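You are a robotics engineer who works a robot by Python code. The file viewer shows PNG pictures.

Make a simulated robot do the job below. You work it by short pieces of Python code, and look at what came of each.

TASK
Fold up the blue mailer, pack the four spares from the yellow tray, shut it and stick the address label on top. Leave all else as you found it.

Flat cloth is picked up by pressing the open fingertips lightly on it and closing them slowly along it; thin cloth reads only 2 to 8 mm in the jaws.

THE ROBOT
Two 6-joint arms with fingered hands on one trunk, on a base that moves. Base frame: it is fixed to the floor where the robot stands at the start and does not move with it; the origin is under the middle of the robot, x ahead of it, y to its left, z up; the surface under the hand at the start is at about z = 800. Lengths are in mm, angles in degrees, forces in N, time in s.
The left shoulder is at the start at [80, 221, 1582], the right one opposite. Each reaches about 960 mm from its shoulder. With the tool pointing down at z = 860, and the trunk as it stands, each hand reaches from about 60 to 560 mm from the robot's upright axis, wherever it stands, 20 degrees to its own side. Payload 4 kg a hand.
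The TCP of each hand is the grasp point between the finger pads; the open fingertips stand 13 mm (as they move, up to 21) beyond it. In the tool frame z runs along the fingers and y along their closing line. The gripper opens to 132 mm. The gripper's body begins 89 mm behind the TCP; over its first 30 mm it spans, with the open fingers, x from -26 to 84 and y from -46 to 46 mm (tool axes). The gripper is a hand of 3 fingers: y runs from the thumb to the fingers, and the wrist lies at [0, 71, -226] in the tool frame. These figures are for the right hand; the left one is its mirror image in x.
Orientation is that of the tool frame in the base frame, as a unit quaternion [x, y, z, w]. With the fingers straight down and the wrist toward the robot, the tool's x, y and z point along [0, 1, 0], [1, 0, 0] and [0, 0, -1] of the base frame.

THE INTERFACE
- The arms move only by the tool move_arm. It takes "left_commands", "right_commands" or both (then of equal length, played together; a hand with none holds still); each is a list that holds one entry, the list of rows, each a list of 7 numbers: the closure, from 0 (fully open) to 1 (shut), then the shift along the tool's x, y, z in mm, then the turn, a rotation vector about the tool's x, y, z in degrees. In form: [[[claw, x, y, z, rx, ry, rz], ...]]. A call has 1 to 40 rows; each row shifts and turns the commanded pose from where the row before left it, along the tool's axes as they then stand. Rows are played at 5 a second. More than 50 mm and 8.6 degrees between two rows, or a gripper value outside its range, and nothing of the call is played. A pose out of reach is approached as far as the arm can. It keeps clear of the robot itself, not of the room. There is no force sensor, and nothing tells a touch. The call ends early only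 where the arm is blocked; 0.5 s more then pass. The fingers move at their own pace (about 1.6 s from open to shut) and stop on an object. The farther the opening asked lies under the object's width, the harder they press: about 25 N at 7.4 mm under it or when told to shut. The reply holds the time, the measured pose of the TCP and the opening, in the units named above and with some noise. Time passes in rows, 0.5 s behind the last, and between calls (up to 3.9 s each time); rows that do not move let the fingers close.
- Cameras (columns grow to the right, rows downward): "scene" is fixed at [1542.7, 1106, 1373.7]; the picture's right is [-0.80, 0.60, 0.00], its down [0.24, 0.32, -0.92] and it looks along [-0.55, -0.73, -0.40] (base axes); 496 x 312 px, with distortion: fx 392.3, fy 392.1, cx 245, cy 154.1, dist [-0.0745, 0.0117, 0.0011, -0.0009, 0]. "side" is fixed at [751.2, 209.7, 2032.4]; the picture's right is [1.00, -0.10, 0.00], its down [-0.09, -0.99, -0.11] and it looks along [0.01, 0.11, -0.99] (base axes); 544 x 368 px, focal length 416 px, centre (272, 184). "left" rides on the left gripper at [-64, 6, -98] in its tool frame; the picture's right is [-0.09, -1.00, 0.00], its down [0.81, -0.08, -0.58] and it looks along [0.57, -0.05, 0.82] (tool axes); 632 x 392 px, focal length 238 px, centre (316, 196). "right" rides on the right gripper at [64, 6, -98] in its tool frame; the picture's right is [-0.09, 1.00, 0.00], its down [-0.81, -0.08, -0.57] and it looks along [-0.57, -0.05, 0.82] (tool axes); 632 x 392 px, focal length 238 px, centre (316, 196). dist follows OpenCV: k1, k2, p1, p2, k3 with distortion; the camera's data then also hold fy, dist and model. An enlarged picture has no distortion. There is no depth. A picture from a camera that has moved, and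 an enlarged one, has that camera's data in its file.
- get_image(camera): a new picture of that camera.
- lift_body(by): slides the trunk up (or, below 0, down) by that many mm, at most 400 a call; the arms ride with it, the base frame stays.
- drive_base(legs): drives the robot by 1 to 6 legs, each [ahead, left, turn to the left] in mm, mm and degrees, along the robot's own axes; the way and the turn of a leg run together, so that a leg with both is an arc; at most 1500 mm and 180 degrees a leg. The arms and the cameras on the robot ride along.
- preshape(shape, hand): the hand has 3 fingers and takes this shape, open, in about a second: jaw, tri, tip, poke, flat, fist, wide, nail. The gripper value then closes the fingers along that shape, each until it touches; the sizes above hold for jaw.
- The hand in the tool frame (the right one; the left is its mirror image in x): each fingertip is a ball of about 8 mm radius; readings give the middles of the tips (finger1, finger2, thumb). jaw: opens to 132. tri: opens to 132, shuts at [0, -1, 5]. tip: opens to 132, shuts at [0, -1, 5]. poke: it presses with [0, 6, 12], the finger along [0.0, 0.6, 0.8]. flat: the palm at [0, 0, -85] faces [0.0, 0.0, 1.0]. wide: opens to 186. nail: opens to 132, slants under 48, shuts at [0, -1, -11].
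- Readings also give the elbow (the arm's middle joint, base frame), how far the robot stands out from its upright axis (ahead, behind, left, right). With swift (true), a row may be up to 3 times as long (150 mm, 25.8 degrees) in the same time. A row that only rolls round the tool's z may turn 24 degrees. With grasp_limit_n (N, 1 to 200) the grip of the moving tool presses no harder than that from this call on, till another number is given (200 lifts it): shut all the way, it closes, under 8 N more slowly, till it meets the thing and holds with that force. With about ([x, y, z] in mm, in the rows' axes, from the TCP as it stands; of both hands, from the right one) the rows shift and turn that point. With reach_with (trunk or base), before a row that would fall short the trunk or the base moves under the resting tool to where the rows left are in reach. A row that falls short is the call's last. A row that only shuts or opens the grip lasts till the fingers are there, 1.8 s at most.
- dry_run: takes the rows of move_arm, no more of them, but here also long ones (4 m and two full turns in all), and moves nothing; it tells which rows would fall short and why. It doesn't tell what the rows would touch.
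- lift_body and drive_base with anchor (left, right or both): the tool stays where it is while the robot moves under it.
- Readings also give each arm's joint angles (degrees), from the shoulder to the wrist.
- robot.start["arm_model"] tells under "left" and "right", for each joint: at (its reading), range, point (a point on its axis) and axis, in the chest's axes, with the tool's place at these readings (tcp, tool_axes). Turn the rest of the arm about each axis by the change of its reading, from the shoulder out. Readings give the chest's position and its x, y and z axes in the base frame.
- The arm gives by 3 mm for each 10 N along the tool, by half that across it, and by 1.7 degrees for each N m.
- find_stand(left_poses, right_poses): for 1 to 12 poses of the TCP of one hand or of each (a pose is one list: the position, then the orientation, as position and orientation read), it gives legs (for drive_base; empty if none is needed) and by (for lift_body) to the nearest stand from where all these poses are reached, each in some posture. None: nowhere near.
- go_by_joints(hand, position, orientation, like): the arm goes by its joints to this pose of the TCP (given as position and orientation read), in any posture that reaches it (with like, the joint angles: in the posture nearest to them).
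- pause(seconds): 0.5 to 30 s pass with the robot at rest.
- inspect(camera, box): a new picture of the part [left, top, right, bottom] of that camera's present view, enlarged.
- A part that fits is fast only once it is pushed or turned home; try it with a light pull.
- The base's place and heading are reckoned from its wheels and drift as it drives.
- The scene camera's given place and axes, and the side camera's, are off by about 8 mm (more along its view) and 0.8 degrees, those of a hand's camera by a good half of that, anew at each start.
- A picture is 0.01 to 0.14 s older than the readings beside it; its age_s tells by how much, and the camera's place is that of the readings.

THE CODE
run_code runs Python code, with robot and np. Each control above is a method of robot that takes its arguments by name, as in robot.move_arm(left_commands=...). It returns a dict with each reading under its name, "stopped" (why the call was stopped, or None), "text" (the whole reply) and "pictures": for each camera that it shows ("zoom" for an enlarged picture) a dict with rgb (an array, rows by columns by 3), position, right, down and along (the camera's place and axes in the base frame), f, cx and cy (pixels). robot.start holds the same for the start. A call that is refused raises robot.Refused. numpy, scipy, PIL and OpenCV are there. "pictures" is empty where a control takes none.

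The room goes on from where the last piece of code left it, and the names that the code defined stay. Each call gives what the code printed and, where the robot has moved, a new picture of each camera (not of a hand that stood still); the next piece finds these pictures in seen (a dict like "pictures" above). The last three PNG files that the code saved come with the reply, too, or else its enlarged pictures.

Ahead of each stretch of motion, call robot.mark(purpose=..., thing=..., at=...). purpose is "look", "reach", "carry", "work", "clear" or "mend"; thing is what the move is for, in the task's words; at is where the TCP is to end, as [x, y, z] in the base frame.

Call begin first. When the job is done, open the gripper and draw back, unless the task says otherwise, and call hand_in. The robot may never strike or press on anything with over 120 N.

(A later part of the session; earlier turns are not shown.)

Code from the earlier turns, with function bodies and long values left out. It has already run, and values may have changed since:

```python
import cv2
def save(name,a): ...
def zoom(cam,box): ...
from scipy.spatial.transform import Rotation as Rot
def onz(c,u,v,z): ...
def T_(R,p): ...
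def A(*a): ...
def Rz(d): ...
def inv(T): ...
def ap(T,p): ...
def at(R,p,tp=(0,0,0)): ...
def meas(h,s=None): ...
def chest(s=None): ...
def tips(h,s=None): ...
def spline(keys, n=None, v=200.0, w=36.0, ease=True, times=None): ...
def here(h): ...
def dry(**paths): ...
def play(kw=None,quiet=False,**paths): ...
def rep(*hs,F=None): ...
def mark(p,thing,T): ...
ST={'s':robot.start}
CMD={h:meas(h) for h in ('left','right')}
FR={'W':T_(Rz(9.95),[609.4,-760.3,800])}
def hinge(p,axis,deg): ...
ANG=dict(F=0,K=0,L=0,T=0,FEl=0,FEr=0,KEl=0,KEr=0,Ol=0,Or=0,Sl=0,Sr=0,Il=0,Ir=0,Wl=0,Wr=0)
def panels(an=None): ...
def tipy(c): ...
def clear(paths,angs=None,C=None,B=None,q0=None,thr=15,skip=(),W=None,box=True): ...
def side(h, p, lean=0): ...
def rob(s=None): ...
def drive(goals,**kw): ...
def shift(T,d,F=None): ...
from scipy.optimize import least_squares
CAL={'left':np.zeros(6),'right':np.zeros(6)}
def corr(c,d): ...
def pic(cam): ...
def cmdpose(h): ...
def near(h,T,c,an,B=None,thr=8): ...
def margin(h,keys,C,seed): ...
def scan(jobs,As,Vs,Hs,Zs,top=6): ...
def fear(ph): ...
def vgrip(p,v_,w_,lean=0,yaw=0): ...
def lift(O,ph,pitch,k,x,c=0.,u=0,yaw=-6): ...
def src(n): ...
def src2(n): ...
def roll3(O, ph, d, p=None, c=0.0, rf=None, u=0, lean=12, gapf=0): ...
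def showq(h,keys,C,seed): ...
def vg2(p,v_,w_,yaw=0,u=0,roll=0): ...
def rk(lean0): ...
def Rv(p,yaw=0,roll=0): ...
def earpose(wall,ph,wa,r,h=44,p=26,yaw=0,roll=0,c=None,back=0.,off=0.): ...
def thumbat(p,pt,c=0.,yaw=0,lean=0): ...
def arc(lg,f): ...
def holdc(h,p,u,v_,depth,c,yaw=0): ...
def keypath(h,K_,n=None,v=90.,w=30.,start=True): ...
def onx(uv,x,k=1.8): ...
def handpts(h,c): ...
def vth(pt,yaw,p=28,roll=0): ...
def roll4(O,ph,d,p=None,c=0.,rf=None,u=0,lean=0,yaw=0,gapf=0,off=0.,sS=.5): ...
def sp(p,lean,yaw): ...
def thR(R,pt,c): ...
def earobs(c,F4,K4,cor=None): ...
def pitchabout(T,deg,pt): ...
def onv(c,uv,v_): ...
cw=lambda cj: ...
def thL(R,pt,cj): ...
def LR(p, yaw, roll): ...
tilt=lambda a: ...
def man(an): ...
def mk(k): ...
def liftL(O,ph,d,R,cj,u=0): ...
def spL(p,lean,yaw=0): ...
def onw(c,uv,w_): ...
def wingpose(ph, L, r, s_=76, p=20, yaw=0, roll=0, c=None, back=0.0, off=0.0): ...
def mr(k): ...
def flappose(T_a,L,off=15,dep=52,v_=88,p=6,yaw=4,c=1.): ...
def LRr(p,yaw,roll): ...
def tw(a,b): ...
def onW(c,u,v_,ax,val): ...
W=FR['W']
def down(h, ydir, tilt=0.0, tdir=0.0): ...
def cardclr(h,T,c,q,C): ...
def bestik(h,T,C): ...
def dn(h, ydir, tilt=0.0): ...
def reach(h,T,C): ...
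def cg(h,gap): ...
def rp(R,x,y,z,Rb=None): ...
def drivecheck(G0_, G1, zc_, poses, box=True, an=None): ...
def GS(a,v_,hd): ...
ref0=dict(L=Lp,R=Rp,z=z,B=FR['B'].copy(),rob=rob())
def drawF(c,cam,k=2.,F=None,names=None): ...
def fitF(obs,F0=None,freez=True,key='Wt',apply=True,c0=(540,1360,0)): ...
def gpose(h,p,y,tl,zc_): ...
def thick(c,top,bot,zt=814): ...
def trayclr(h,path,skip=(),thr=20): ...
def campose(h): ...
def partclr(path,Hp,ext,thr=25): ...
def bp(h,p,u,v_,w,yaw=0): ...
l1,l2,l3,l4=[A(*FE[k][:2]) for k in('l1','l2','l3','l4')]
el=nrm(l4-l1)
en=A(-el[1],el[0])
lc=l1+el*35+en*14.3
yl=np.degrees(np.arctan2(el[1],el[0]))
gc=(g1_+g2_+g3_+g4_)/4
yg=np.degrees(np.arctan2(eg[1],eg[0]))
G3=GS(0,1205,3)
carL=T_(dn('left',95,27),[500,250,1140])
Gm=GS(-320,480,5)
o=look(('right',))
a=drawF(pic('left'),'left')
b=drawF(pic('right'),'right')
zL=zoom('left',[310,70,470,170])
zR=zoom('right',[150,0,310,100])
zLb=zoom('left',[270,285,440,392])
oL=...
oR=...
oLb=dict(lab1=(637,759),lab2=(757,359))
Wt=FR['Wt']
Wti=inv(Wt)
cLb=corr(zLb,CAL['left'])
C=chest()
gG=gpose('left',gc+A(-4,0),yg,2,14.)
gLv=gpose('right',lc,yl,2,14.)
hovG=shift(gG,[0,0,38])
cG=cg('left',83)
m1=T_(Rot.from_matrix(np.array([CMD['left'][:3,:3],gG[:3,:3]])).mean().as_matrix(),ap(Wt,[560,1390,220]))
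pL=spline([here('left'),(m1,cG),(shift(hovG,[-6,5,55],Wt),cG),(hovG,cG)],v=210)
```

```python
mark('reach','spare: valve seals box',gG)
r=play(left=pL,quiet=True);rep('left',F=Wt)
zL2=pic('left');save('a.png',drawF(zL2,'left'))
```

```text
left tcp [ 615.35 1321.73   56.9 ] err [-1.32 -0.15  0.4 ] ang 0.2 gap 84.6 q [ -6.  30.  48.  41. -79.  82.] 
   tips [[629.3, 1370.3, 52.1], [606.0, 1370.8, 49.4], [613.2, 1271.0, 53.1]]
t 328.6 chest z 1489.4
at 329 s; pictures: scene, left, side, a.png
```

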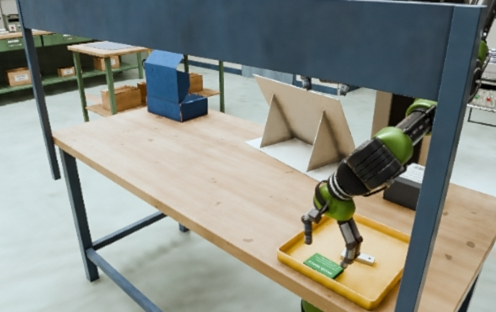

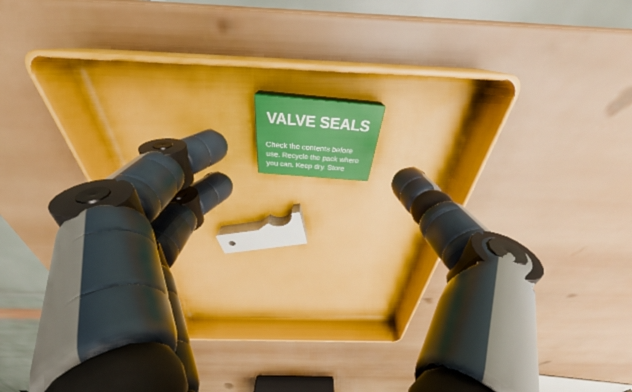

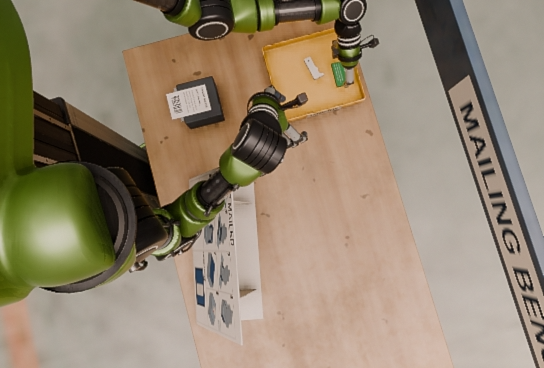

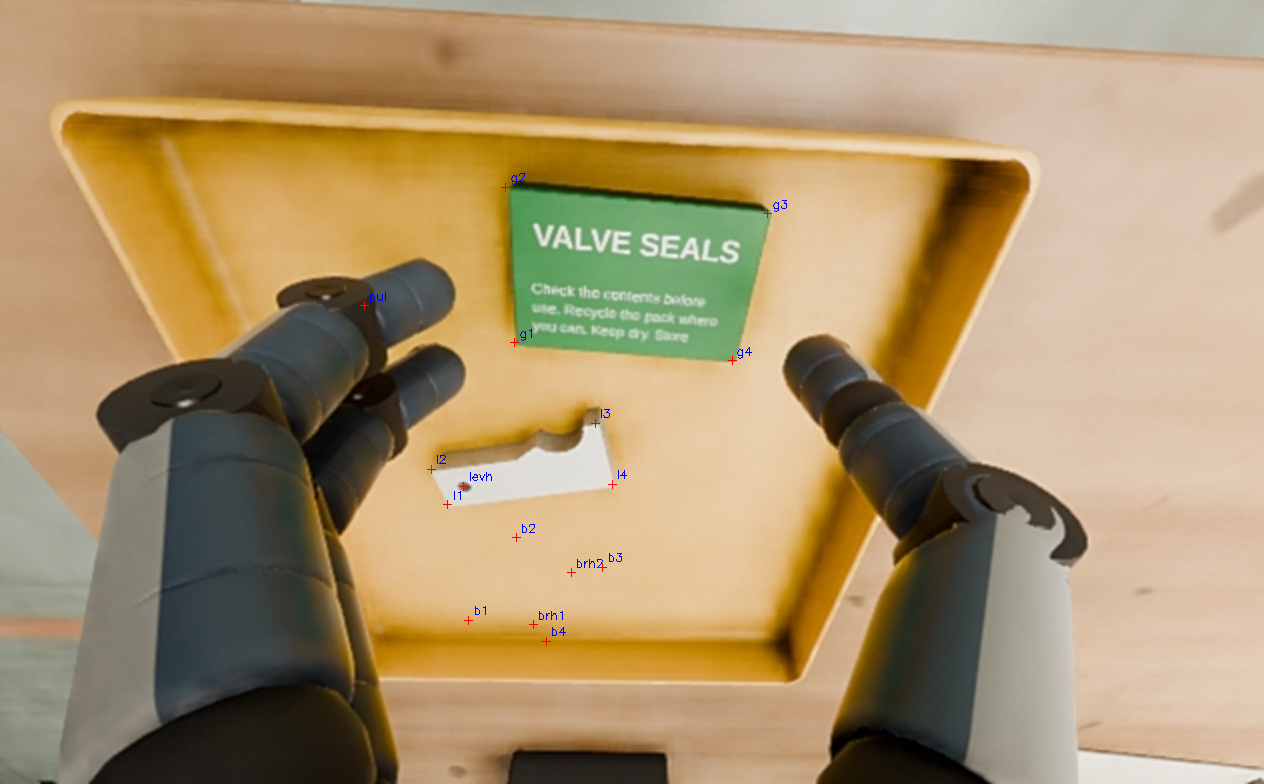

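```python
gG=gpose('left',gc+A(-3.5,-.6),yg,2,13.6)
gG=Wt@hinge((gc[0],gc[1],14),(1,0,0),1.3)@Wti@gG
print(ap(Wti@gG,[[-12,49,5],[12,49,6],[0,-51,4]]))
pL=spline([here('left'),(shift(gG,[0,0,18]),cG),(gG,cG)],v=60)
r=play(left=pL,quiet=True);rep('left',F=Wt)
tp=ap(Wti,tips('left'));cGh=cg('left',55)
if not ST['bad'] and tp[:,2].max()<18.5:
    r=play(left=[(gG,cGh)],kw=dict(grasp_limit_n=14),quiet=True);rep('left',F=Wt)
zz=zoom('left',[190,90,440,250]);save('a.png',zz['rgb'])
zz2=zoom('scene',[285,235,375,295]);save('b.png',cv2.resize(zz2['rgb'],None,fx=2,fy=2,interpolation=cv2.INTER_CUBIC))
```

```text
[[ 631.7  1369.63   14.61]
 [ 607.77 1370.84   12.8 ]
 [ 614.83 1270.35   12.94]]
left tcp [ 619.1  1320.07   21.3 ] err [ 1.93 -1.11  3.21] ang 0.6 gap 83.6 q [ -7.  37.  30.  42. -70.  74.] 
   tips [[633.1, 1368.7, 17.2], [609.8, 1369.3, 14.5], [616.9, 1269.4, 16.8]]
t 330.3 chest z 1489.4
left tcp [ 618.41 1318.68   21.5 ] err [ 1.25 -2.51  3.41] ang 0.6 gap 69.8 q [ -7.  37.  30.  42. -70.  74.] 
   tips [[632.5, 1360.4, 17.8], [608.5, 1360.6, 16.8], [616.4, 1271.9, 17.4]]
t 331.2 chest z 1489.4
at 331 s; pictures: scene, left, side, a.png, b.png
```

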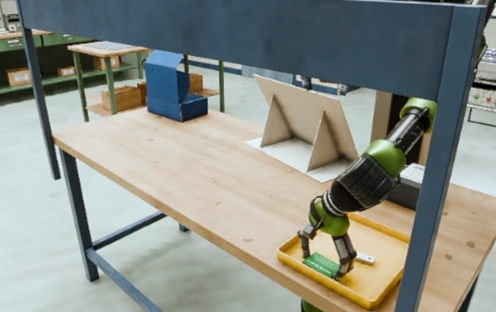

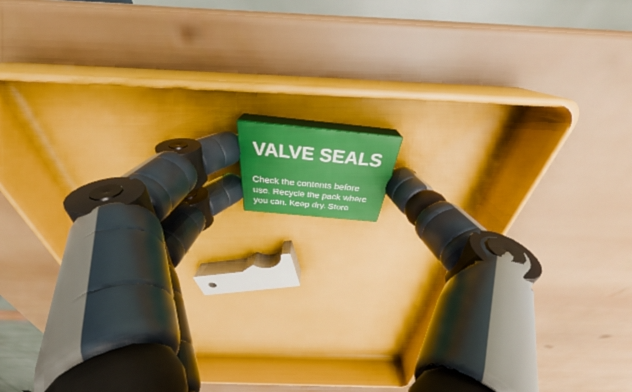

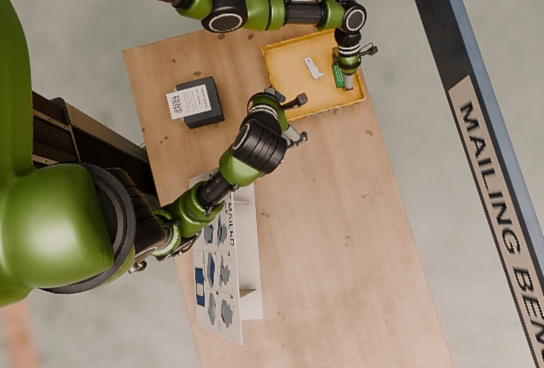

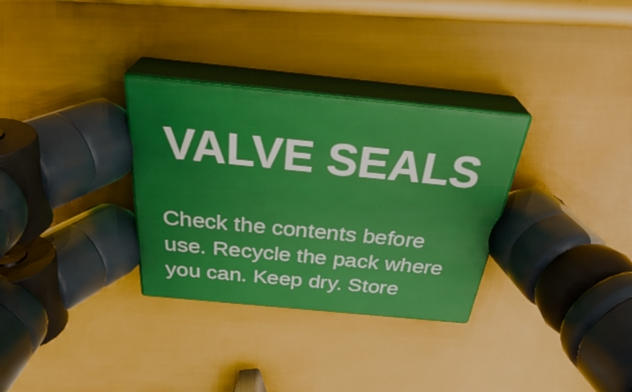

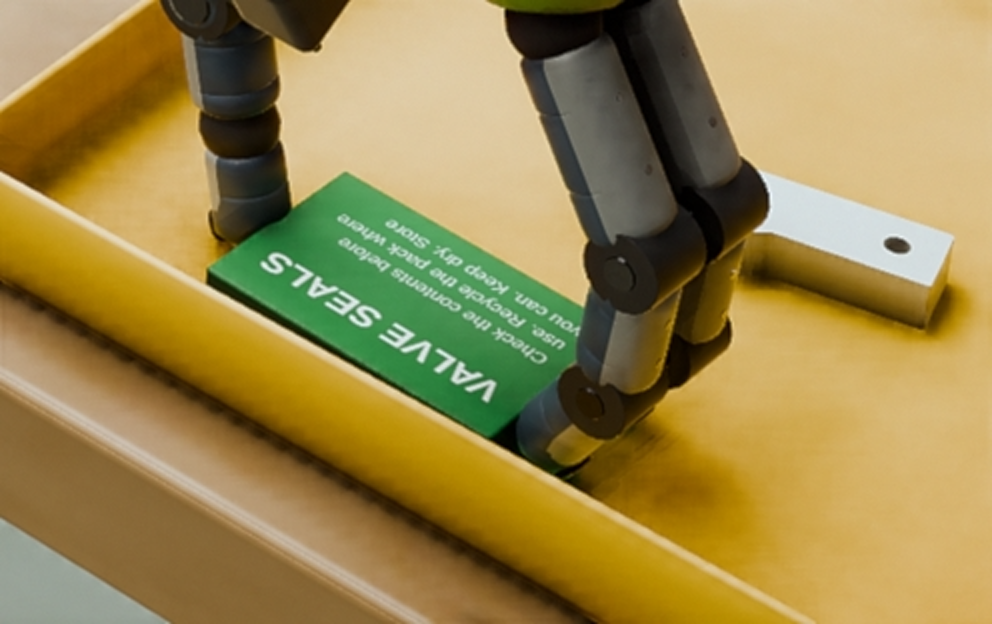

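```python
Rb=rob();carL=T_(dn('left',105,27),[490,350,1140]);TL=Rb@carL
mark('carry','spare: valve seals box',TL)
r=play(left=[(shift(gG,[0,0,d],Wt),cGh) for d in (5,11,19,30)],quiet=True);rep('left',F=Wt)
zz=zoom('left',[190,90,440,250]);save('a.png',zz['rgb'])
zz2=zoom('scene',[285,225,375,285]);save('b.png',cv2.resize(zz2['rgb'],None,fx=2,fy=2,interpolation=cv2.INTER_CUBIC))
FR['WtL']=Wt.copy()
F2=fitF([(zR,'right',2,oR)],freez=False,apply=False)
gLv=gpose('right',lc+A(-1.3,-1.2),yl,2,14.);hovV=shift(gLv,[0,0,38]);cLv=cg('right',79)
pL=spline([here('left'),(shift(CMD['left'],[-25,15,80],Wt),cGh),(TL,cGh)],v=170,w=25)
Rm=Rot.from_matrix(np.array([CMD['right'][:3,:3],gLv[:3,:3]])).mean().as_matrix()
pR=[here('right')]*5+spline([here('right'),(T_(CMD['right'][:3,:3],ap(Wt,[420,1260,325])),cLv),(T_(Rm,ap(Wt,[500,1345,230])),cLv),(shift(hovV,[-3,0,55],Wt),cLv),(hovV,cLv)],v=200)
clear(dict(left=pL,right=pR+[(gLv,cLv)]),thr=80,box=False,W=Wt);print(len(pL),len(pR))
d_=dry(right=pR+[(gLv,cLv)])
```

```text
left tcp [ 616.66 1320.15   46.8 ] err [-0.5  -1.04 -1.29] ang 0.1 gap 67.9 q [ -7.  32.  44.  40. -77.  81.] 
   tips [[630.8, 1361.9, 43.5], [606.8, 1362.1, 42.5], [614.3, 1276.2, 41.9]]
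t 332.6 chest z 1489.1
fitF [-3.07 -2.33  0.    0.09] res [0.6 0.3 0.6 0.8 0.2 0.2 0.7 0.6 0.5]
left n 20 max err 0.0 qmin [  -7.    6.   47.   38. -113.   82.] qmax [ 32.  31. 129.  51. -79. 101.] end [  32.    7.  129.   51. -113.   94.] maxstep 10
right n 20 max err 0.0 qmin [ -35.   -8.   24.   24. -102.   87.] qmax [-17.  40. 146.  46. -55. 121.] end [-30.  40.  24.  46. -55.  87.] maxstep 20
  near: l body-other 78@10; l fing-other 66@11; l fing-table 51@0; l tip-table 47@0; r arm-card 20@12; r fing-table 10@19; r tip-table 5@19
15 19
DRY: right hand would fall short: row 11, 12, 13, 14, 15, 16, 17, 18, 19, 20 (row 11: the arm would meet the other arm; short by 25.0 mm and 2.0 degrees; the last pose is in reach with the trunk moved by -350.0 mm; with reach_with the robot looks for a place from which the rows are in reach)
right fingertips at the last pose, as now bent (base frame): [[931.0, 658.0, 811.0], [909.0, 649.0, 810.0], [883.0, 741.0, 811.0]]
at 333 s; pictures: scene, left, side, a.png, b.png
```

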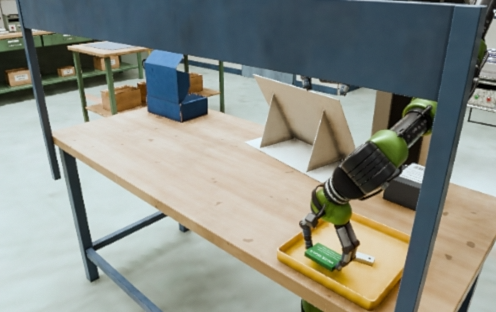

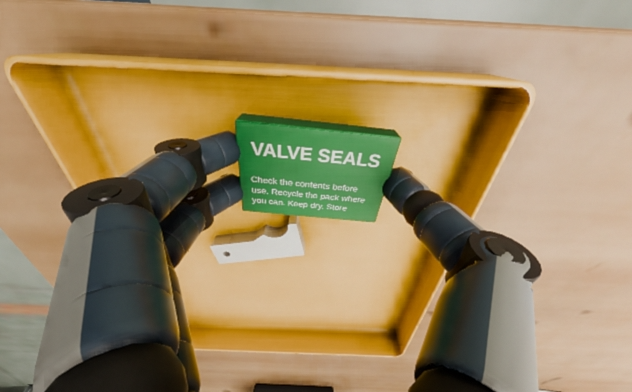

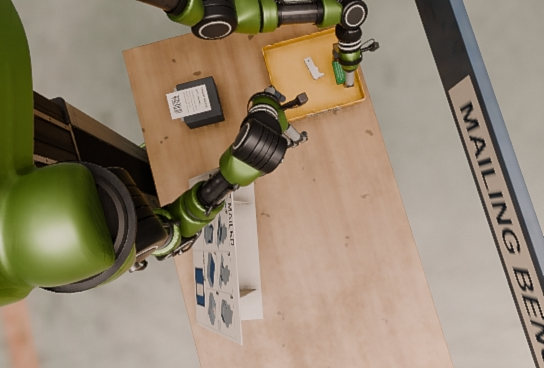

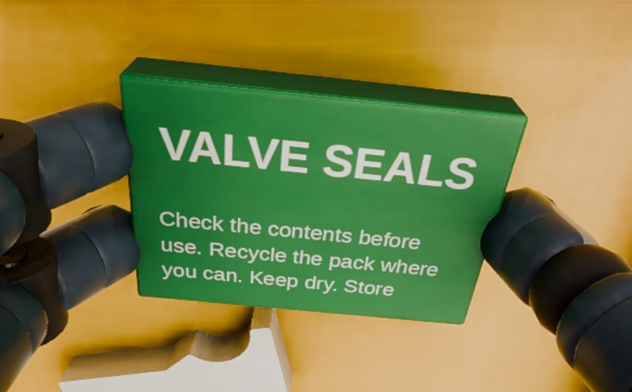

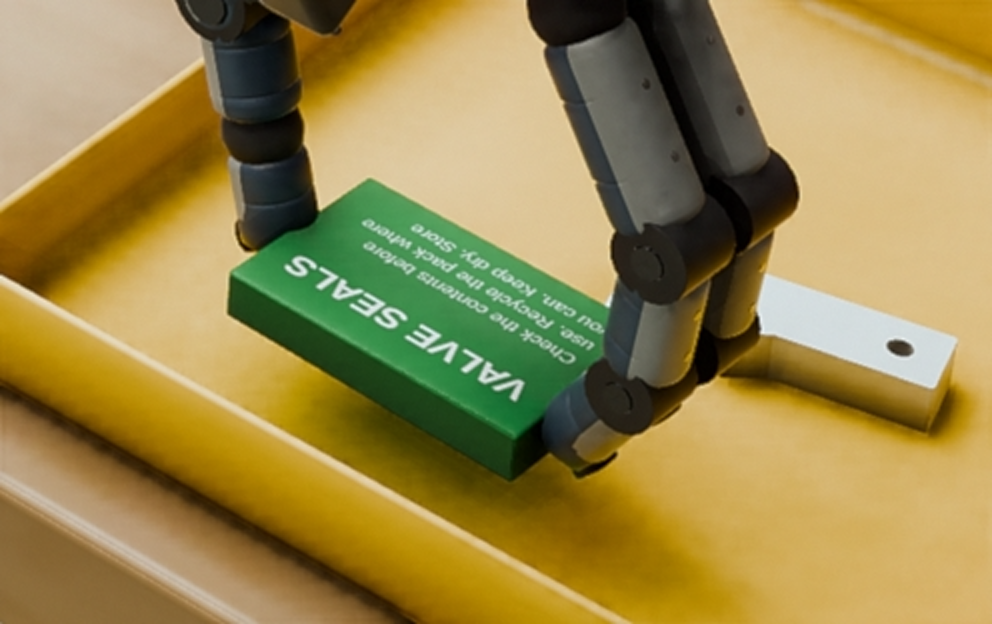

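```python
best=None
for w1,w2 in [((400,1290,335),(490,1365,290)),((370,1290,320),(470,1375,270)),((380,1300,330),(500,1370,310)),((390,1310,330),(490,1385,280))]:
    pR=[here('right')]*6+spline([here('right'),(T_(CMD['right'][:3,:3],ap(Wt,w1)),cLv),(T_(Rm,ap(Wt,w2)),cLv),(shift(hovV,[-3,0,75],Wt),cLv),(hovV,cLv)],v=200)
    print(w1,w2,len(pR));clear(dict(left=pL,right=pR+[(gLv,cLv)]),thr=80,box=False,W=Wt)
```

```text
(400, 1290, 335) (490, 1365, 290) 21
left n 22 max err 0.0 qmin [  -7.    6.   47.   38. -113.   82.] qmax [ 32.  31. 129.  51. -79. 101.] end [  32.    7.  129.   51. -113.   94.] maxstep 10
right n 22 max err 0.0 qmin [ -41.   -8.   24.   20. -102.   87.] qmax [-17.  40. 146.  46. -55. 126.] end [-30.  40.  24.  46. -55.  87.] maxstep 20
  near: l body-other 74@11; l fing-other 57@12; l fing-table 51@0; l tip-table 47@0; r arm-card 24@12; r fing-table 10@21; r tip-table 5@21
(370, 1290, 320) (470, 1375, 270) 21
left n 22 max err 0.0 qmin [  -7.    6.   47.   38. -113.   82.] qmax [ 32.  31. 129.  51. -79. 101.] end [  32.    7.  129.   51. -113.   94.] maxstep 10
right n 22 max err 0.0 qmin [ -45.   -9.   24.   17. -102.   87.] qmax [-17.  40. 146.  46. -55. 128.] end [-30.  40.  24.  46. -55.  87.] maxstep 20
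  near: l fing-other 76@12; l fing-table 51@0; l tip-table 47@0; r arm-card 26@14; r fing-table 10@21; r tip-table 5@21
(380, 1300, 330) (500, 1370, 310) 22
left n 23 max err 0.0 qmin [  -7.    6.   47.   38. -113.   82.] qmax [ 32.  31. 129.  51. -79. 101.] end [  32.    7.  129.   51. -113.   94.] maxstep 10
right n 23 max err 0.0 qmin [ -45.   -8.   24.   17. -102.   87.] qmax [-17.  40. 146.  46. -55. 127.] end [-30.  40.  24.  46. -55.  87.] maxstep 20
  near: l fing-other 64@12; l fing-table 51@0; l tip-table 47@0; r arm-card 26@12; r fing-table 10@22; r tip-table 5@22
(390, 1310, 330) (490, 1385, 280) 22
left n 23 max err 0.0 qmin [  -7.    6.   47.   38. -113.   82.] qmax [ 32.  31. 129.  51. -79. 101.] end [  32.    7.  129.   51. -113.   94.] maxstep 10
right n 23 max err 0.0 qmin [ -44.   -8.   24.   17. -102.   87.] qmax [-17.  40. 146.  46. -55. 128.] end [-30.  40.  24.  46. -55.  87.] maxstep 20
  near: l fing-other 67@13; l fing-table 51@0; l tip-table 47@0; r arm-card 28@13; r fing-table 10@22; r tip-table 5@22
at 333 s; pictures: none, as the robot has not moved
```

```python
d_=dry(left=pL,right=pR+[(gLv,cLv)])
assert 'every row is in reach' in d_['text']
mark('reach','spare: lever',gLv)
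r=play(left=pL,right=pR,quiet=True);rep(F=Wt)
zR2=pic('right');save('a.png',drawF(zR2,'right'))
zz=zoom('left',[190,90,440,250]);save('b.png',zz['rgb'])
```

```text
DRY: every row is in reach
left fingertips at the last pose, as now bent (base frame): [[768.0, 945.0, 1140.0], [750.0, 934.0, 1130.0], [801.0, 864.0, 1137.0]]
right fingertips at the last pose, as now bent (base frame): [[931.0, 658.0, 811.0], [909.0, 649.0, 810.0], [882.0, 741.0, 811.0]]
left tcp [ 458.54 1587.02  343.2 ] err [-1.53  1.82  0.2 ] ang 0.3 gap 67.9 q [  32.    6.  130.   51. -113.   94.] 
   tips [[457.3, 1631.2, 344.6], [437.4, 1623.5, 333.6], [473.8, 1545.6, 339.5]]
right tcp [ 540.99 1362.36   56.6 ] err [-0.21  1.95  0.1 ] ang 0.2 gap 79.6 q [-30.  32.  46.  40. -66.  98.] 
   tips [[563.2, 1319.0, 53.1], [539.8, 1313.7, 50.9], [531.8, 1409.1, 51.2]]
t 337.7 chest z 1489.1
at 338 s; pictures: scene, right, left, side, a.png, b.png
```

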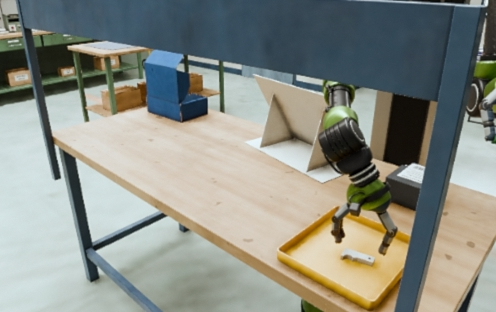

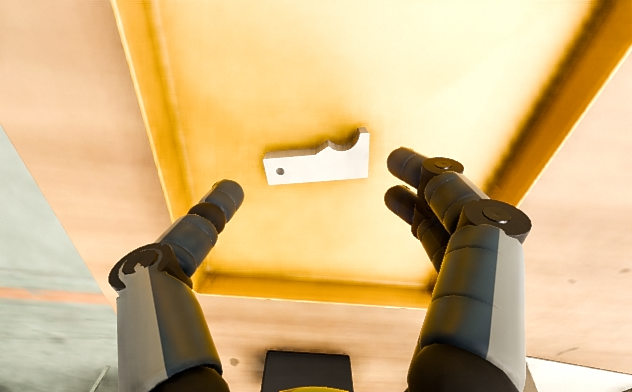

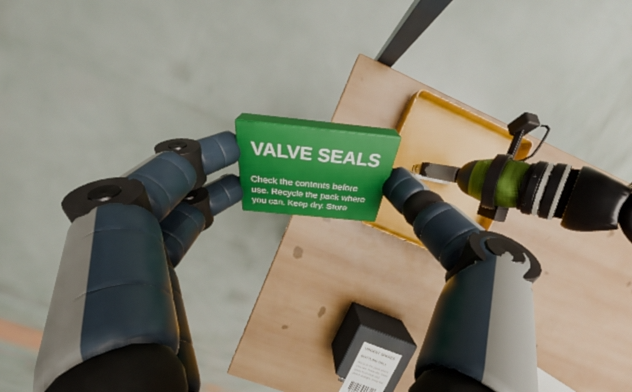

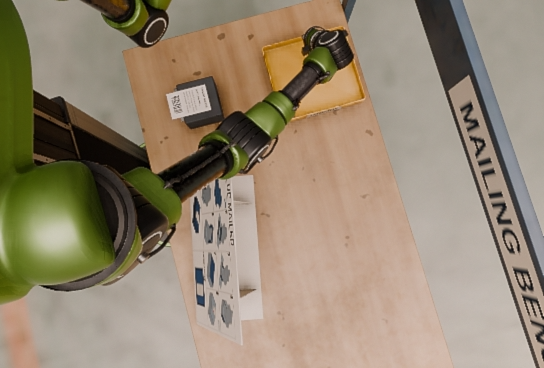

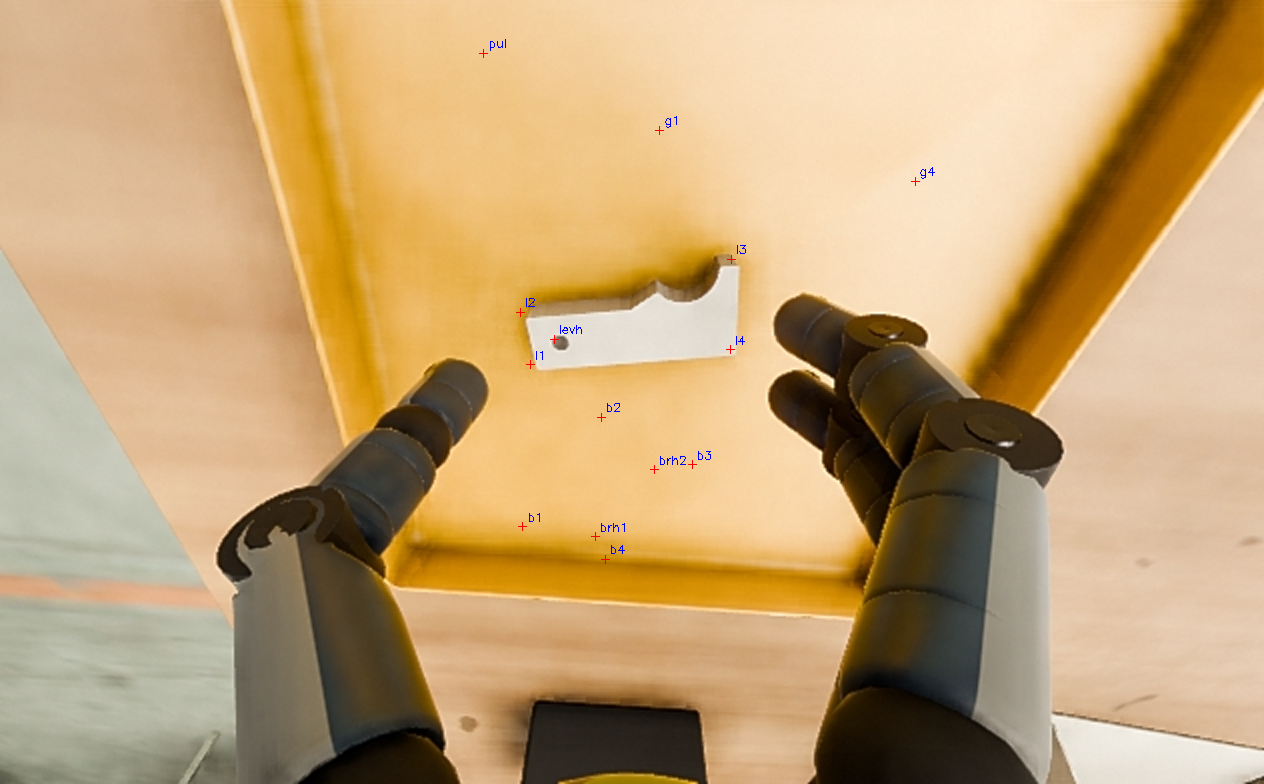

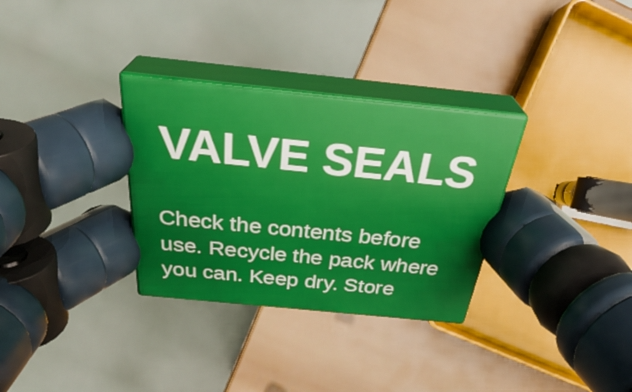

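```python
oR2=dict(levh=(560,343),l1=(537,370),l2=(526,318),l3=(739,266),l4=(735,355))
F2=fitF([(zR2,'right',2,oR2)],apply=False,freez=False);d_=ap(Wti@F2,np.r_[lc,17])-np.r_[lc,17];print(d_)
gLv=gpose('right',lc+d_[:2]+A(-.3,-1.),yl,1.5,13.8)
d2=dry(right=[(gLv,cLv)])
if 'every row' not in d2['text']: gLv=gpose('right',lc+d_[:2]+A(-.3,-1.),yl,3,13.8)
pR=spline([here('right'),(shift(gLv,[0,0,18]),cLv),(gLv,cLv)],v=55)
r=play(right=pR,quiet=True);rep('right',F=Wt)
tp=ap(inv(F2),tips('right'));print([(round((p[:2]-l1)@el,1),round((p[:2]-l1)@en,1),round(p[2],1)) for p in tp])
cVh=cg('right',50)
if not ST['bad'] and tp[:,2].max()<18.5 and 11<(tp[2,:2]-l1)@en<17.5:
    r=play(right=[(gLv,cVh)],kw=dict(grasp_limit_n=12),quiet=True);rep('right',F=Wt)
zz=zoom('right',[190,90,440,250]);save('a.png',zz['rgb'])
zz2=zoom('scene',[310,220,400,280]);save('b.png',cv2.resize(zz2['rgb'],None,fx=2,fy=2,interpolation=cv2.INTER_CUBIC))
```

```text
fitF [-1.9  -2.48  0.   -0.26] res [0.4 0.3 0.4 0.6 0.1]
[-1.89 -2.49 -0.  ]
DRY: every row is in reach
right fingertips at the last pose, as now bent (base frame): [[930.0, 656.0, 811.0], [908.0, 646.0, 810.0], [882.0, 738.0, 811.0]]
right tcp [ 541.24 1358.95   20.9 ] err [0.89 0.82 2.6 ] ang 0.3 gap 78.8 q [-30.  38.  29.  44. -58.  89.] 
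   tips [[563.3, 1315.5, 17.3], [539.6, 1309.5, 15.9], [532.1, 1405.7, 15.4]]
t 339.4 chest z 1489.9
[(np.float64(82.8), np.float64(27.5), np.float64(17.3)), (np.float64(83.9), np.float64(3.1), np.float64(15.9)), (np.float64(-11.8), np.float64(15.3), np.float64(15.4))]
right tcp [ 541.81 1359.24   20.9 ] err [1.46 1.12 2.6 ] ang 0.5 gap 65.0 q [-30.  38.  29.  44. -58.  89.] 
   tips [[562.6, 1321.6, 16.7], [539.1, 1316.4, 15.4], [533.1, 1399.6, 17.5]]
t 340.3 chest z 1489.7
at 340 s; pictures: scene, right, side, a.png, b.png
```

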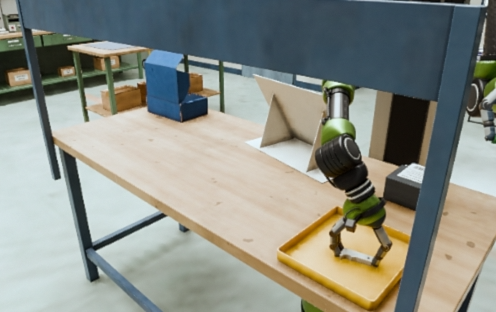

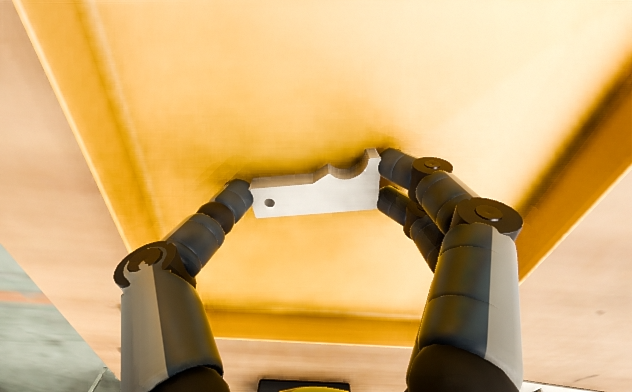

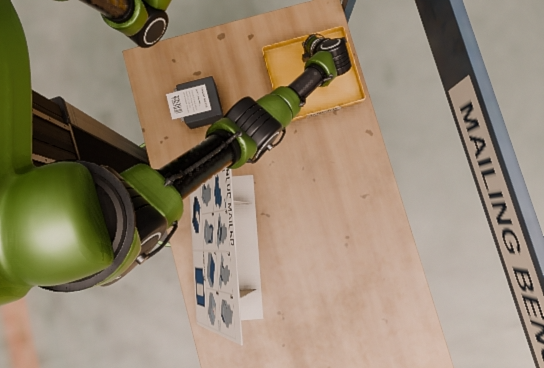

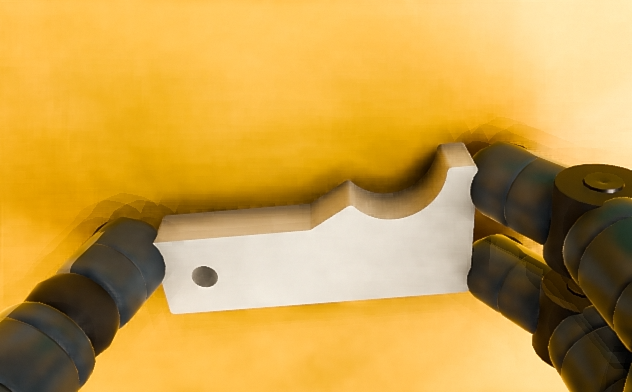

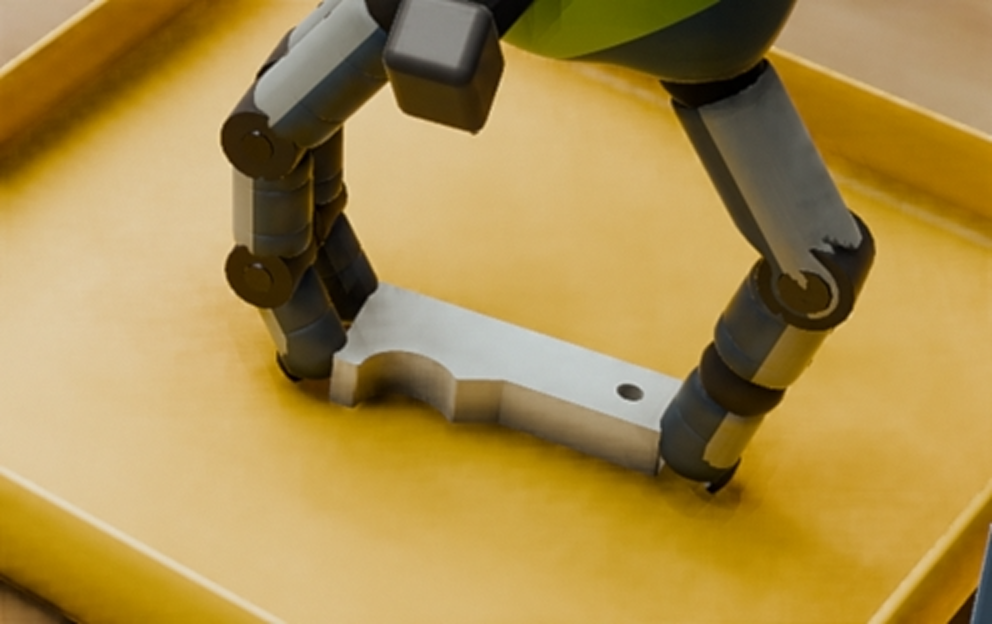

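```python
Rb=rob();carR=T_(dn('right',-88,26),[440,70,1140]);TR=Rb@carR
mark('carry','spare: lever',TR)
r=play(right=[(shift(gLv,[0,0,d],Wt),cVh) for d in (5,11,19,30)],quiet=True);rep('right',F=Wt)
zz=zoom('right',[190,90,440,250]);save('a.png',zz['rgb'])
Rm=Rot.from_matrix(np.array([TR[:3,:3],gLv[:3,:3]])).mean().as_matrix()
pR=spline([here('right'),(shift(CMD['right'],[-3,3,75],Wt),cVh),(T_(Rm,ap(Wt,(485,1375,270))),cVh),(TR,cVh)],v=180,w=25)
print(ap(Wti,TR[:3,3]));clear(dict(left=[here('left')],right=pR),thr=80,box=False,W=Wt)
FR['W_nom']=W.copy()
Wn=shift(Wt,[0,0,3]);Dn=Wn@inv(W)   # present drift of the room in the wheel frame
Gm=Dn@GS(-270,1060,3.7);G2=GS(-345,161,3.7);Gm[2,3]=0
FR['W']=Wn
drivecheck(rob(),Gm,1490,dict(left=(inv(rob())@CMD['left'],cGh),right=(carR,cVh)))
FR['W']=W
drivecheck(Gm,G2,1490,dict(left=(inv(rob())@CMD['left'],cGh),right=(carR,cVh)))
print((Dn@ref0['B'])[:3,3],FR['B'][:3,3],ref0['B'][:3,3])
```

```text
right tcp [ 540.73 1357.93   48.3 ] err [ 0.38 -0.2   0.  ] ang 0.2 gap 63.9 q [-30.  33.  43.  41. -65.  96.] 
   tips [[561.5, 1320.3, 43.9], [537.2, 1315.6, 43.1], [532.3, 1397.2, 44.4]]
t 341.6 chest z 1489.4
[ 427.09 1302.79  343.  ]
left n 12 max err 0.0 qmin [  31.    7.  129.   51. -112.   94.] qmax [  31.    7.  129.   51. -112.   94.] end [  31.    7.  129.   51. -112.   94.] maxstep 0
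right n 12 max err 0.0 qmin [-40.   7.  45.  17. -92.  97.] qmax [-30.  32. 129.  40. -66. 126.] end [-40.   7. 129.  17. -92. 126.] maxstep 10
  near: r arm-card 26@8; r fing-table 52@0; r tip-table 48@0
left [  30.    6.  130.   50. -112.   95.]
right [-39.   7. 129.  18. -92. 126.]
[-270.74603927864683, -129.69668690675297, 0.23845438462479723]
{('left', 'table'): (262, np.str_('arm'), np.float64(0.0)), ('left', 'card'): (277, np.str_('th'), np.float64(1.0)), ('left', 'beam'): (220, np.str_('cam'), np.float64(0.0)), ('left', 'box'): (1002, np.str_('arm'), np.float64(1.0)), ('right', 'table'): (262, np.str_('arm'), np.float64(0.0)), ('right', 'card'): (37, np.str_('arm'), np.float64(0.0)), ('right', 'beam'): (241, np.str_('cam'), np.float64(0.0)), ('right', 'box'): (597, np.str_('arm'), np.float64(1.0)), 'legL': (50, np.float64(0.0)), 'legR': (782, np.float64(1.0))}
left [  30.    6.  130.   50. -112.   95.]
right [-39.   7. 129.  18. -92. 126.]
[-139.9728273197209, -891.8649751960077, -1.1884543846247944]
{('left', 'table'): (296, np.str_('arm'), np.float64(0.0)), ('left', 'card'): (56, np.str_('thtip'), np.float64(0.78)), ('left', 'beam'): (480, np.str_('cam'), np.float64(0.0)), ('left', 'box'): (200, np.str_('th'), np.float64(1.0)), ('right', 'table'): (283, np.str_('arm'), np.float64(0.0)), ('right', 'card'): (59, np.str_('f2tip'), np.float64(0.48)), ('right', 'beam'): (501, np.str_('cam'), np.float64(0.0)), ('right', 'box'): (72, np.str_('f1tip'), np.float64(0.92)), 'legL': (191, np.float64(0.0)), 'legR': (64, np.float64(0.85))}
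[ 742.52 -523.75  800.79] [ 732.84 -533.39  800.79] [ 728.75 -536.04  800.79]
at 342 s; pictures: scene, right, side, a.png
```

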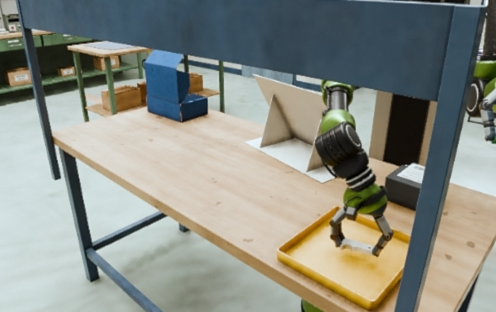

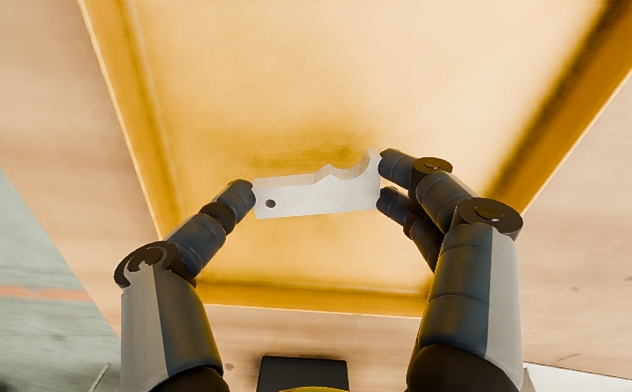

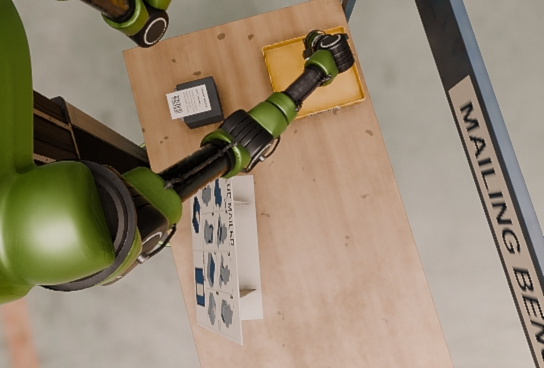

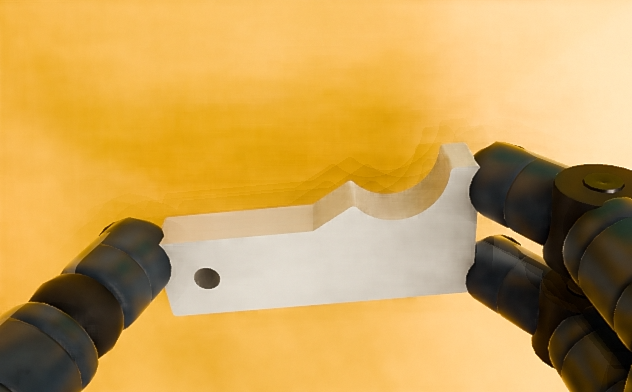

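```python
def Vr(p,yaw,roll): return LRr(p,yaw,roll)
print(Vr(20,0,0).round(2),Vr(20,0,-20).round(2),Vr(20,15,0).round(2),sep='\n')
def lidan(th,ph): return dict(L=th+90-ANG['K'],T=ph)
def shutpose(th,ph,df,v_,p,yaw,roll=None,c=None,dt=None,gt=0.,off=0.):
    an=lidan(th,ph);pan=panels(an);Tf,pf=pan['T'];Tl,pl=pan['L'];nf=-Tf[:3,2]
    a=ap(Tf,[324+df,v_,-9.1-off])
    def mk_(roll,c):
        R=Vr(p,yaw,roll);T=at(R,a,[12,tipy(c)+.3,4.5])
        # if the upper finger would be deeper, let it bear
        d2=(ap(T,[-12,tipy(c)+.3,4.5])-a)@nf
        return shift(T,nf*max(0,-d2))
    if dt is not None:
        def f(x):
            q=ap(inv(Tl)@mk_(*x),[0,-tipy(x[1])-1,4.5]);return [q[0]-(324-dt),q[2]+9.1+gt]
        s=least_squares(f,[-20,.5],bounds=([-80,0],[40,1]));roll,c=s.x
    return mk_(roll,c),float(c),an,float(roll)
def shutinfo(k):
    T,c,an,roll=k;pan=panels(an);Tf=pan['T'][0];n=T[:3,:3].T@Tf[:3,2]
    q=ap(inv(pan['L'][0])@T,[0,-tipy(c)-1,4.5]);tip=ap(Tf,[401,0,0])
    print('L%.0f T%.0f tcp'%(an['L'],an['T']),T[:3,3].round(0),'roll %.0f c %.2f'%(roll,c),'n',n.round(2),'nail %.1f'%(5*abs(n[0])+2.1*n[1]+10.5*n[2]),'thumb d%.0f g%.0f'%(324-q[0],-q[2]-9.1),'tip',tip[[0,2]].round(0),near('right',T,c,an,thr=10))
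KS=[shutpose(2,46,48,-72,20,10,-5,0.),shutpose(20,47,48,-72,20,10,-5,.05),shutpose(38,50,48,-72,20,10,-8,.2),shutpose(48,66,48,-72,18,10,dt=55,gt=14),shutpose(53,86,49,-72,16,10,dt=55,gt=5),shutpose(57,103,50,-72,16,10,dt=55),shutpose(62,106,50,-72,16,10,dt=55),shutpose(66,105,50,-72,16,10,dt=55)]
for k in KS: shutinfo(k)
Bn=ref0['B'];C2=shift(GS(-345,161,3.7),[0,0,1490])
showq('right',[(Bn@k[0],k[1]) for k in KS],C2,[3,16,67,94,-58,158])
```

```text
[[ 0.   -1.    0.  ]
 [-0.34  0.    0.94]
 [-0.94  0.   -0.34]]
[[-0.34 -0.94  0.  ]
 [-0.32  0.12  0.94]
 [-0.88  0.32 -0.34]]
[[-0.09 -0.97  0.24]
 [-0.33  0.26  0.91]
 [-0.94  0.   -0.34]]
L6 T46 tcp [125. -87. 287.] roll -5 c 0.00 n [0.79 0.59 0.14] nail 6.7 thumb d-34 g110 tip [ 24. 293.] ['T-f1tip -0']
L24 T47 tcp [ 62. -87. 266.] roll -5 c 0.05 n [0.92 0.31 0.25] nail 7.9 thumb d9 g94 tip [-39. 262.] ['T-f1tip -0']
L42 T50 tcp [  2. -86. 223.] roll -8 c 0.20 n [ 0.94 -0.1   0.34] nail 8.0 thumb d41 g52 tip [-88. 211.] ['T-f1tip -0']
L52 T66 tcp [-27. -85. 181.] roll -11 c 0.33 n [ 0.75 -0.56  0.35] nail 6.3 thumb d55 g14 tip [-102.  158.] ['T-f1tip -0']
L56 T86 tcp [-35. -81. 159.] roll -2 c 0.43 n [ 0.57 -0.76  0.31] nail 4.5 thumb d55 g5 tip [-91. 120.] ['L-thtip 4', 'T-f1tip -0']
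L60 T103 tcp [-36. -78. 143.] roll 8 c 0.53 n [ 0.4  -0.88  0.25] nail 2.8 thumb d55 g0 tip [-74.  97.] ['L-thtip -1', 'T-f1tip -0']
L66 T106 tcp [-40. -76. 131.] roll 14 c 0.55 n [ 0.38 -0.9   0.22] nail 2.3 thumb d55 g-0 tip [-70.  82.] ['L-thtip -1', 'T-f1tip -0']
L70 T105 tcp [-43. -76. 123.] roll 18 c 0.54 n [ 0.4  -0.89  0.21] nail 2.3 thumb d55 g-0 tip [-71.  71.] ['F-f1 9', 'L-thtip -1', 'T-f1tip -0']
    r [  8.  10.  94.  55. -55. 203.] e0 elbow [ 178. -237. -363.]
    r [  9.   0. 102.  57. -55. 201.] e0 elbow [ 114. -229. -375.]
    r [ 10.  -9. 105.  59. -53. 197.] e0 elbow [  54. -219. -376.]
    r [ 11. -13. 100.  65. -51. 191.] e0 elbow [  31. -214. -374.]
    r [ 12. -13.  94.  80. -50. 170.] e0 elbow [  30. -213. -374.]
    r [ 12. -12.  88.  91. -51. 152.] e0 elbow [  37. -215. -375.]
    r [ 12. -11.  84.  98. -54. 140.] e0 elbow [  42. -216. -375.]
    r [ 13. -11.  81. 102. -57. 134.] e0 elbow [  46. -216. -376.]
at 342 s; pictures: none, as the robot has not moved
```

```python
def rollpose(th,ph,df,v_,p,yaw,dl=55,gl=0.,gt=0.,roll=None,c=None):
    an=lidan(th,ph);pan=panels(an);Tf=pan['T'][0];Tl=pan['L'][0]
    a=ap(Tf,[324+df,v_,-9.1-gt])
    def mk_(roll,c): return at(Rz(-yaw)@side('right',p)@Rz(roll),a,[0,-tipy(c)-1,4.5])
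    if roll is None:
        def f(x):
            q=ap(inv(Tl)@mk_(*x),[[12,tipy(x[1])+.3,4.5],[-12,tipy(x[1])+.3,4.5]]);return [q[:,0].mean()-(324-dl),q[:,2].max()+9.1+gl]
        best=None
        for r0 in(-60,60):
            s=least_squares(f,[r0,.5],bounds=([-150,0],[150,1]))
            if best is None or s.cost<best.cost-1e-6: best=s
        roll,c=best.x
    return mk_(roll,c),float(c),an,float(roll)
def rollinfo(k):
    T,c,an,roll=k;pan=panels(an);Tf=pan['T'][0];Tl=pan['L'][0];n=T[:3,:3].T@Tf[:3,2];m=T[:3,:3].T@Tl[:3,2]
    q=ap(inv(Tl)@T,[[12,tipy(c)+.3,4.5],[-12,tipy(c)+.3,4.5]]);tip=ap(Tf,[401,0,0])
    print('L%.0f T%.0f tcp'%(an['L'],an['T']),T[:3,3].round(0),'roll %.0f c %.2f'%(roll,c),'n',n.round(2),'nail %.1f %.1f'%(5*abs(n[0])-2.1*n[1]+10.5*n[2],5*abs(m[0])+2.1*m[1]+10.5*m[2]),'f d',(324-q[:,0]).round(0),'g',(-q[:,2]-9.1).round(0),'v',q[:,1].round(0),'tip',tip[[0,2]].round(0),near('right',T,c,an,thr=10))
KS=[rollpose(2,46,48,-75,10,5,dl=45,gl=4),rollpose(20,48,48,-75,10,12,dl=45,gl=2),rollpose(38,55,48,-75,10,20,dl=48,gl=1),rollpose(48,68,48,-75,10,26,dl=50),rollpose(53,86,49,-75,10,30,dl=52),rollpose(57,103,50,-75,10,33),rollpose(62,106,50,-75,10,35),rollpose(66,105,50,-75,10,35)]
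for k in KS: rollinfo(k)
showq('right',[(Bn@k[0],k[1]) for k in KS],C2,[3,16,67,80,-90,60])
```

```text
L6 T46 tcp [ 79. -89. 240.] roll -34 c 0.36 n [-0.97  0.25  0.07] nail 5.1 2.4 f d [39. 51.] g [25.  4.] v [-94. -95.] tip [ 24. 293.] ['L-f2tip 4', 'T-thtip -0', 'Wr-f2 4']
L24 T48 tcp [ 29. -93. 228.] roll -52 c 0.36 n [-0.96  0.28  0.08] nail 5.1 1.8 f d [39. 51.] g [23.  2.] v [-102. -102.] tip [-39. 261.] ['L-f2 1', 'T-thtip -0', 'Wr-f2 1']
L42 T55 tcp [-14. -99. 199.] roll -72 c 0.32 n [-0.92  0.34  0.19] nail 5.9 1.5 f d [42. 54.] g [21.  1.] v [-115. -116.] tip [-88. 204.] ['L-f2tip 1', 'T-thtip -1', 'Wr-f2tip 1']
L52 T68 tcp [ -32. -103.  174.] roll -86 c 0.31 n [-0.83  0.45  0.35] nail 6.8 1.3 f d [43. 57.] g [20. -0.] v [-122. -125.] tip [-101.  155.] ['L-f2tip 5', 'T-thtip -1', 'Wr-f2tip 5']
L56 T86 tcp [ -36. -104.  155.] roll -98 c 0.33 n [-0.66  0.57  0.49] nail 7.2 0.8 f d [45. 59.] g [18. -0.] v [-122. -128.] tip [-91. 120.] ['L-f2tip 7', 'T-thtip -1', 'Wr-f2tip 7']
L60 T103 tcp [ -34. -102.  140.] roll -107 c 0.39 n [-0.47  0.68  0.56] nail 6.8 0.5 f d [47. 63.] g [17. -0.] v [-118. -125.] tip [-74.  97.] ['L-f2tip 5', 'T-thtip -1', 'Wr-f2tip 5']
L66 T106 tcp [ -38. -101.  129.] roll -113 c 0.41 n [-0.41  0.7   0.59] nail 6.8 0.8 f d [47. 63.] g [17. -0.] v [-116. -125.] tip [-70.  82.] ['L-f2tip 4', 'T-thtip -1', 'Wr-f2tip 4']
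L70 T105 tcp [ -41. -100.  121.] roll -116 c 0.41 n [-0.41  0.7   0.59] nail 6.7 1.2 f d [48. 62.] g [17. -0.] v [-113. -123.] tip [-71.  71.] ['F-th 8', 'L-f2tip 3', 'T-thtip -1', 'Wr-f2tip 3']
    r [  11.   31.   36.  103. -124.   41.] e0 elbow [ 299. -267. -300.]
    r [  13.   17.   60.   99. -125.   30.] e0 elbow [ 217. -256. -348.]
    r [  16.    6.   72.   86. -124.    9.] e0 elbow [ 153. -245. -368.]
    r [  18.    1.   77.   77. -120.   -8.] e0 elbow [ 118. -236. -374.]
    r [  18.   -2.   80.   70. -114.  -19.] e0 elbow [ 100. -231. -376.]
    r [  17.   -4.   81.   65. -108.  -28.] e0 elbow [  89. -227. -377.]
    r [  17.   -6.   82.   62. -104.  -33.] e0 elbow [  78. -224. -377.]
    r [  17.   -6.   82.   60. -102.  -36.] e0 elbow [  74. -223. -377.]
at 342 s; pictures: none, as the robot has not moved
```

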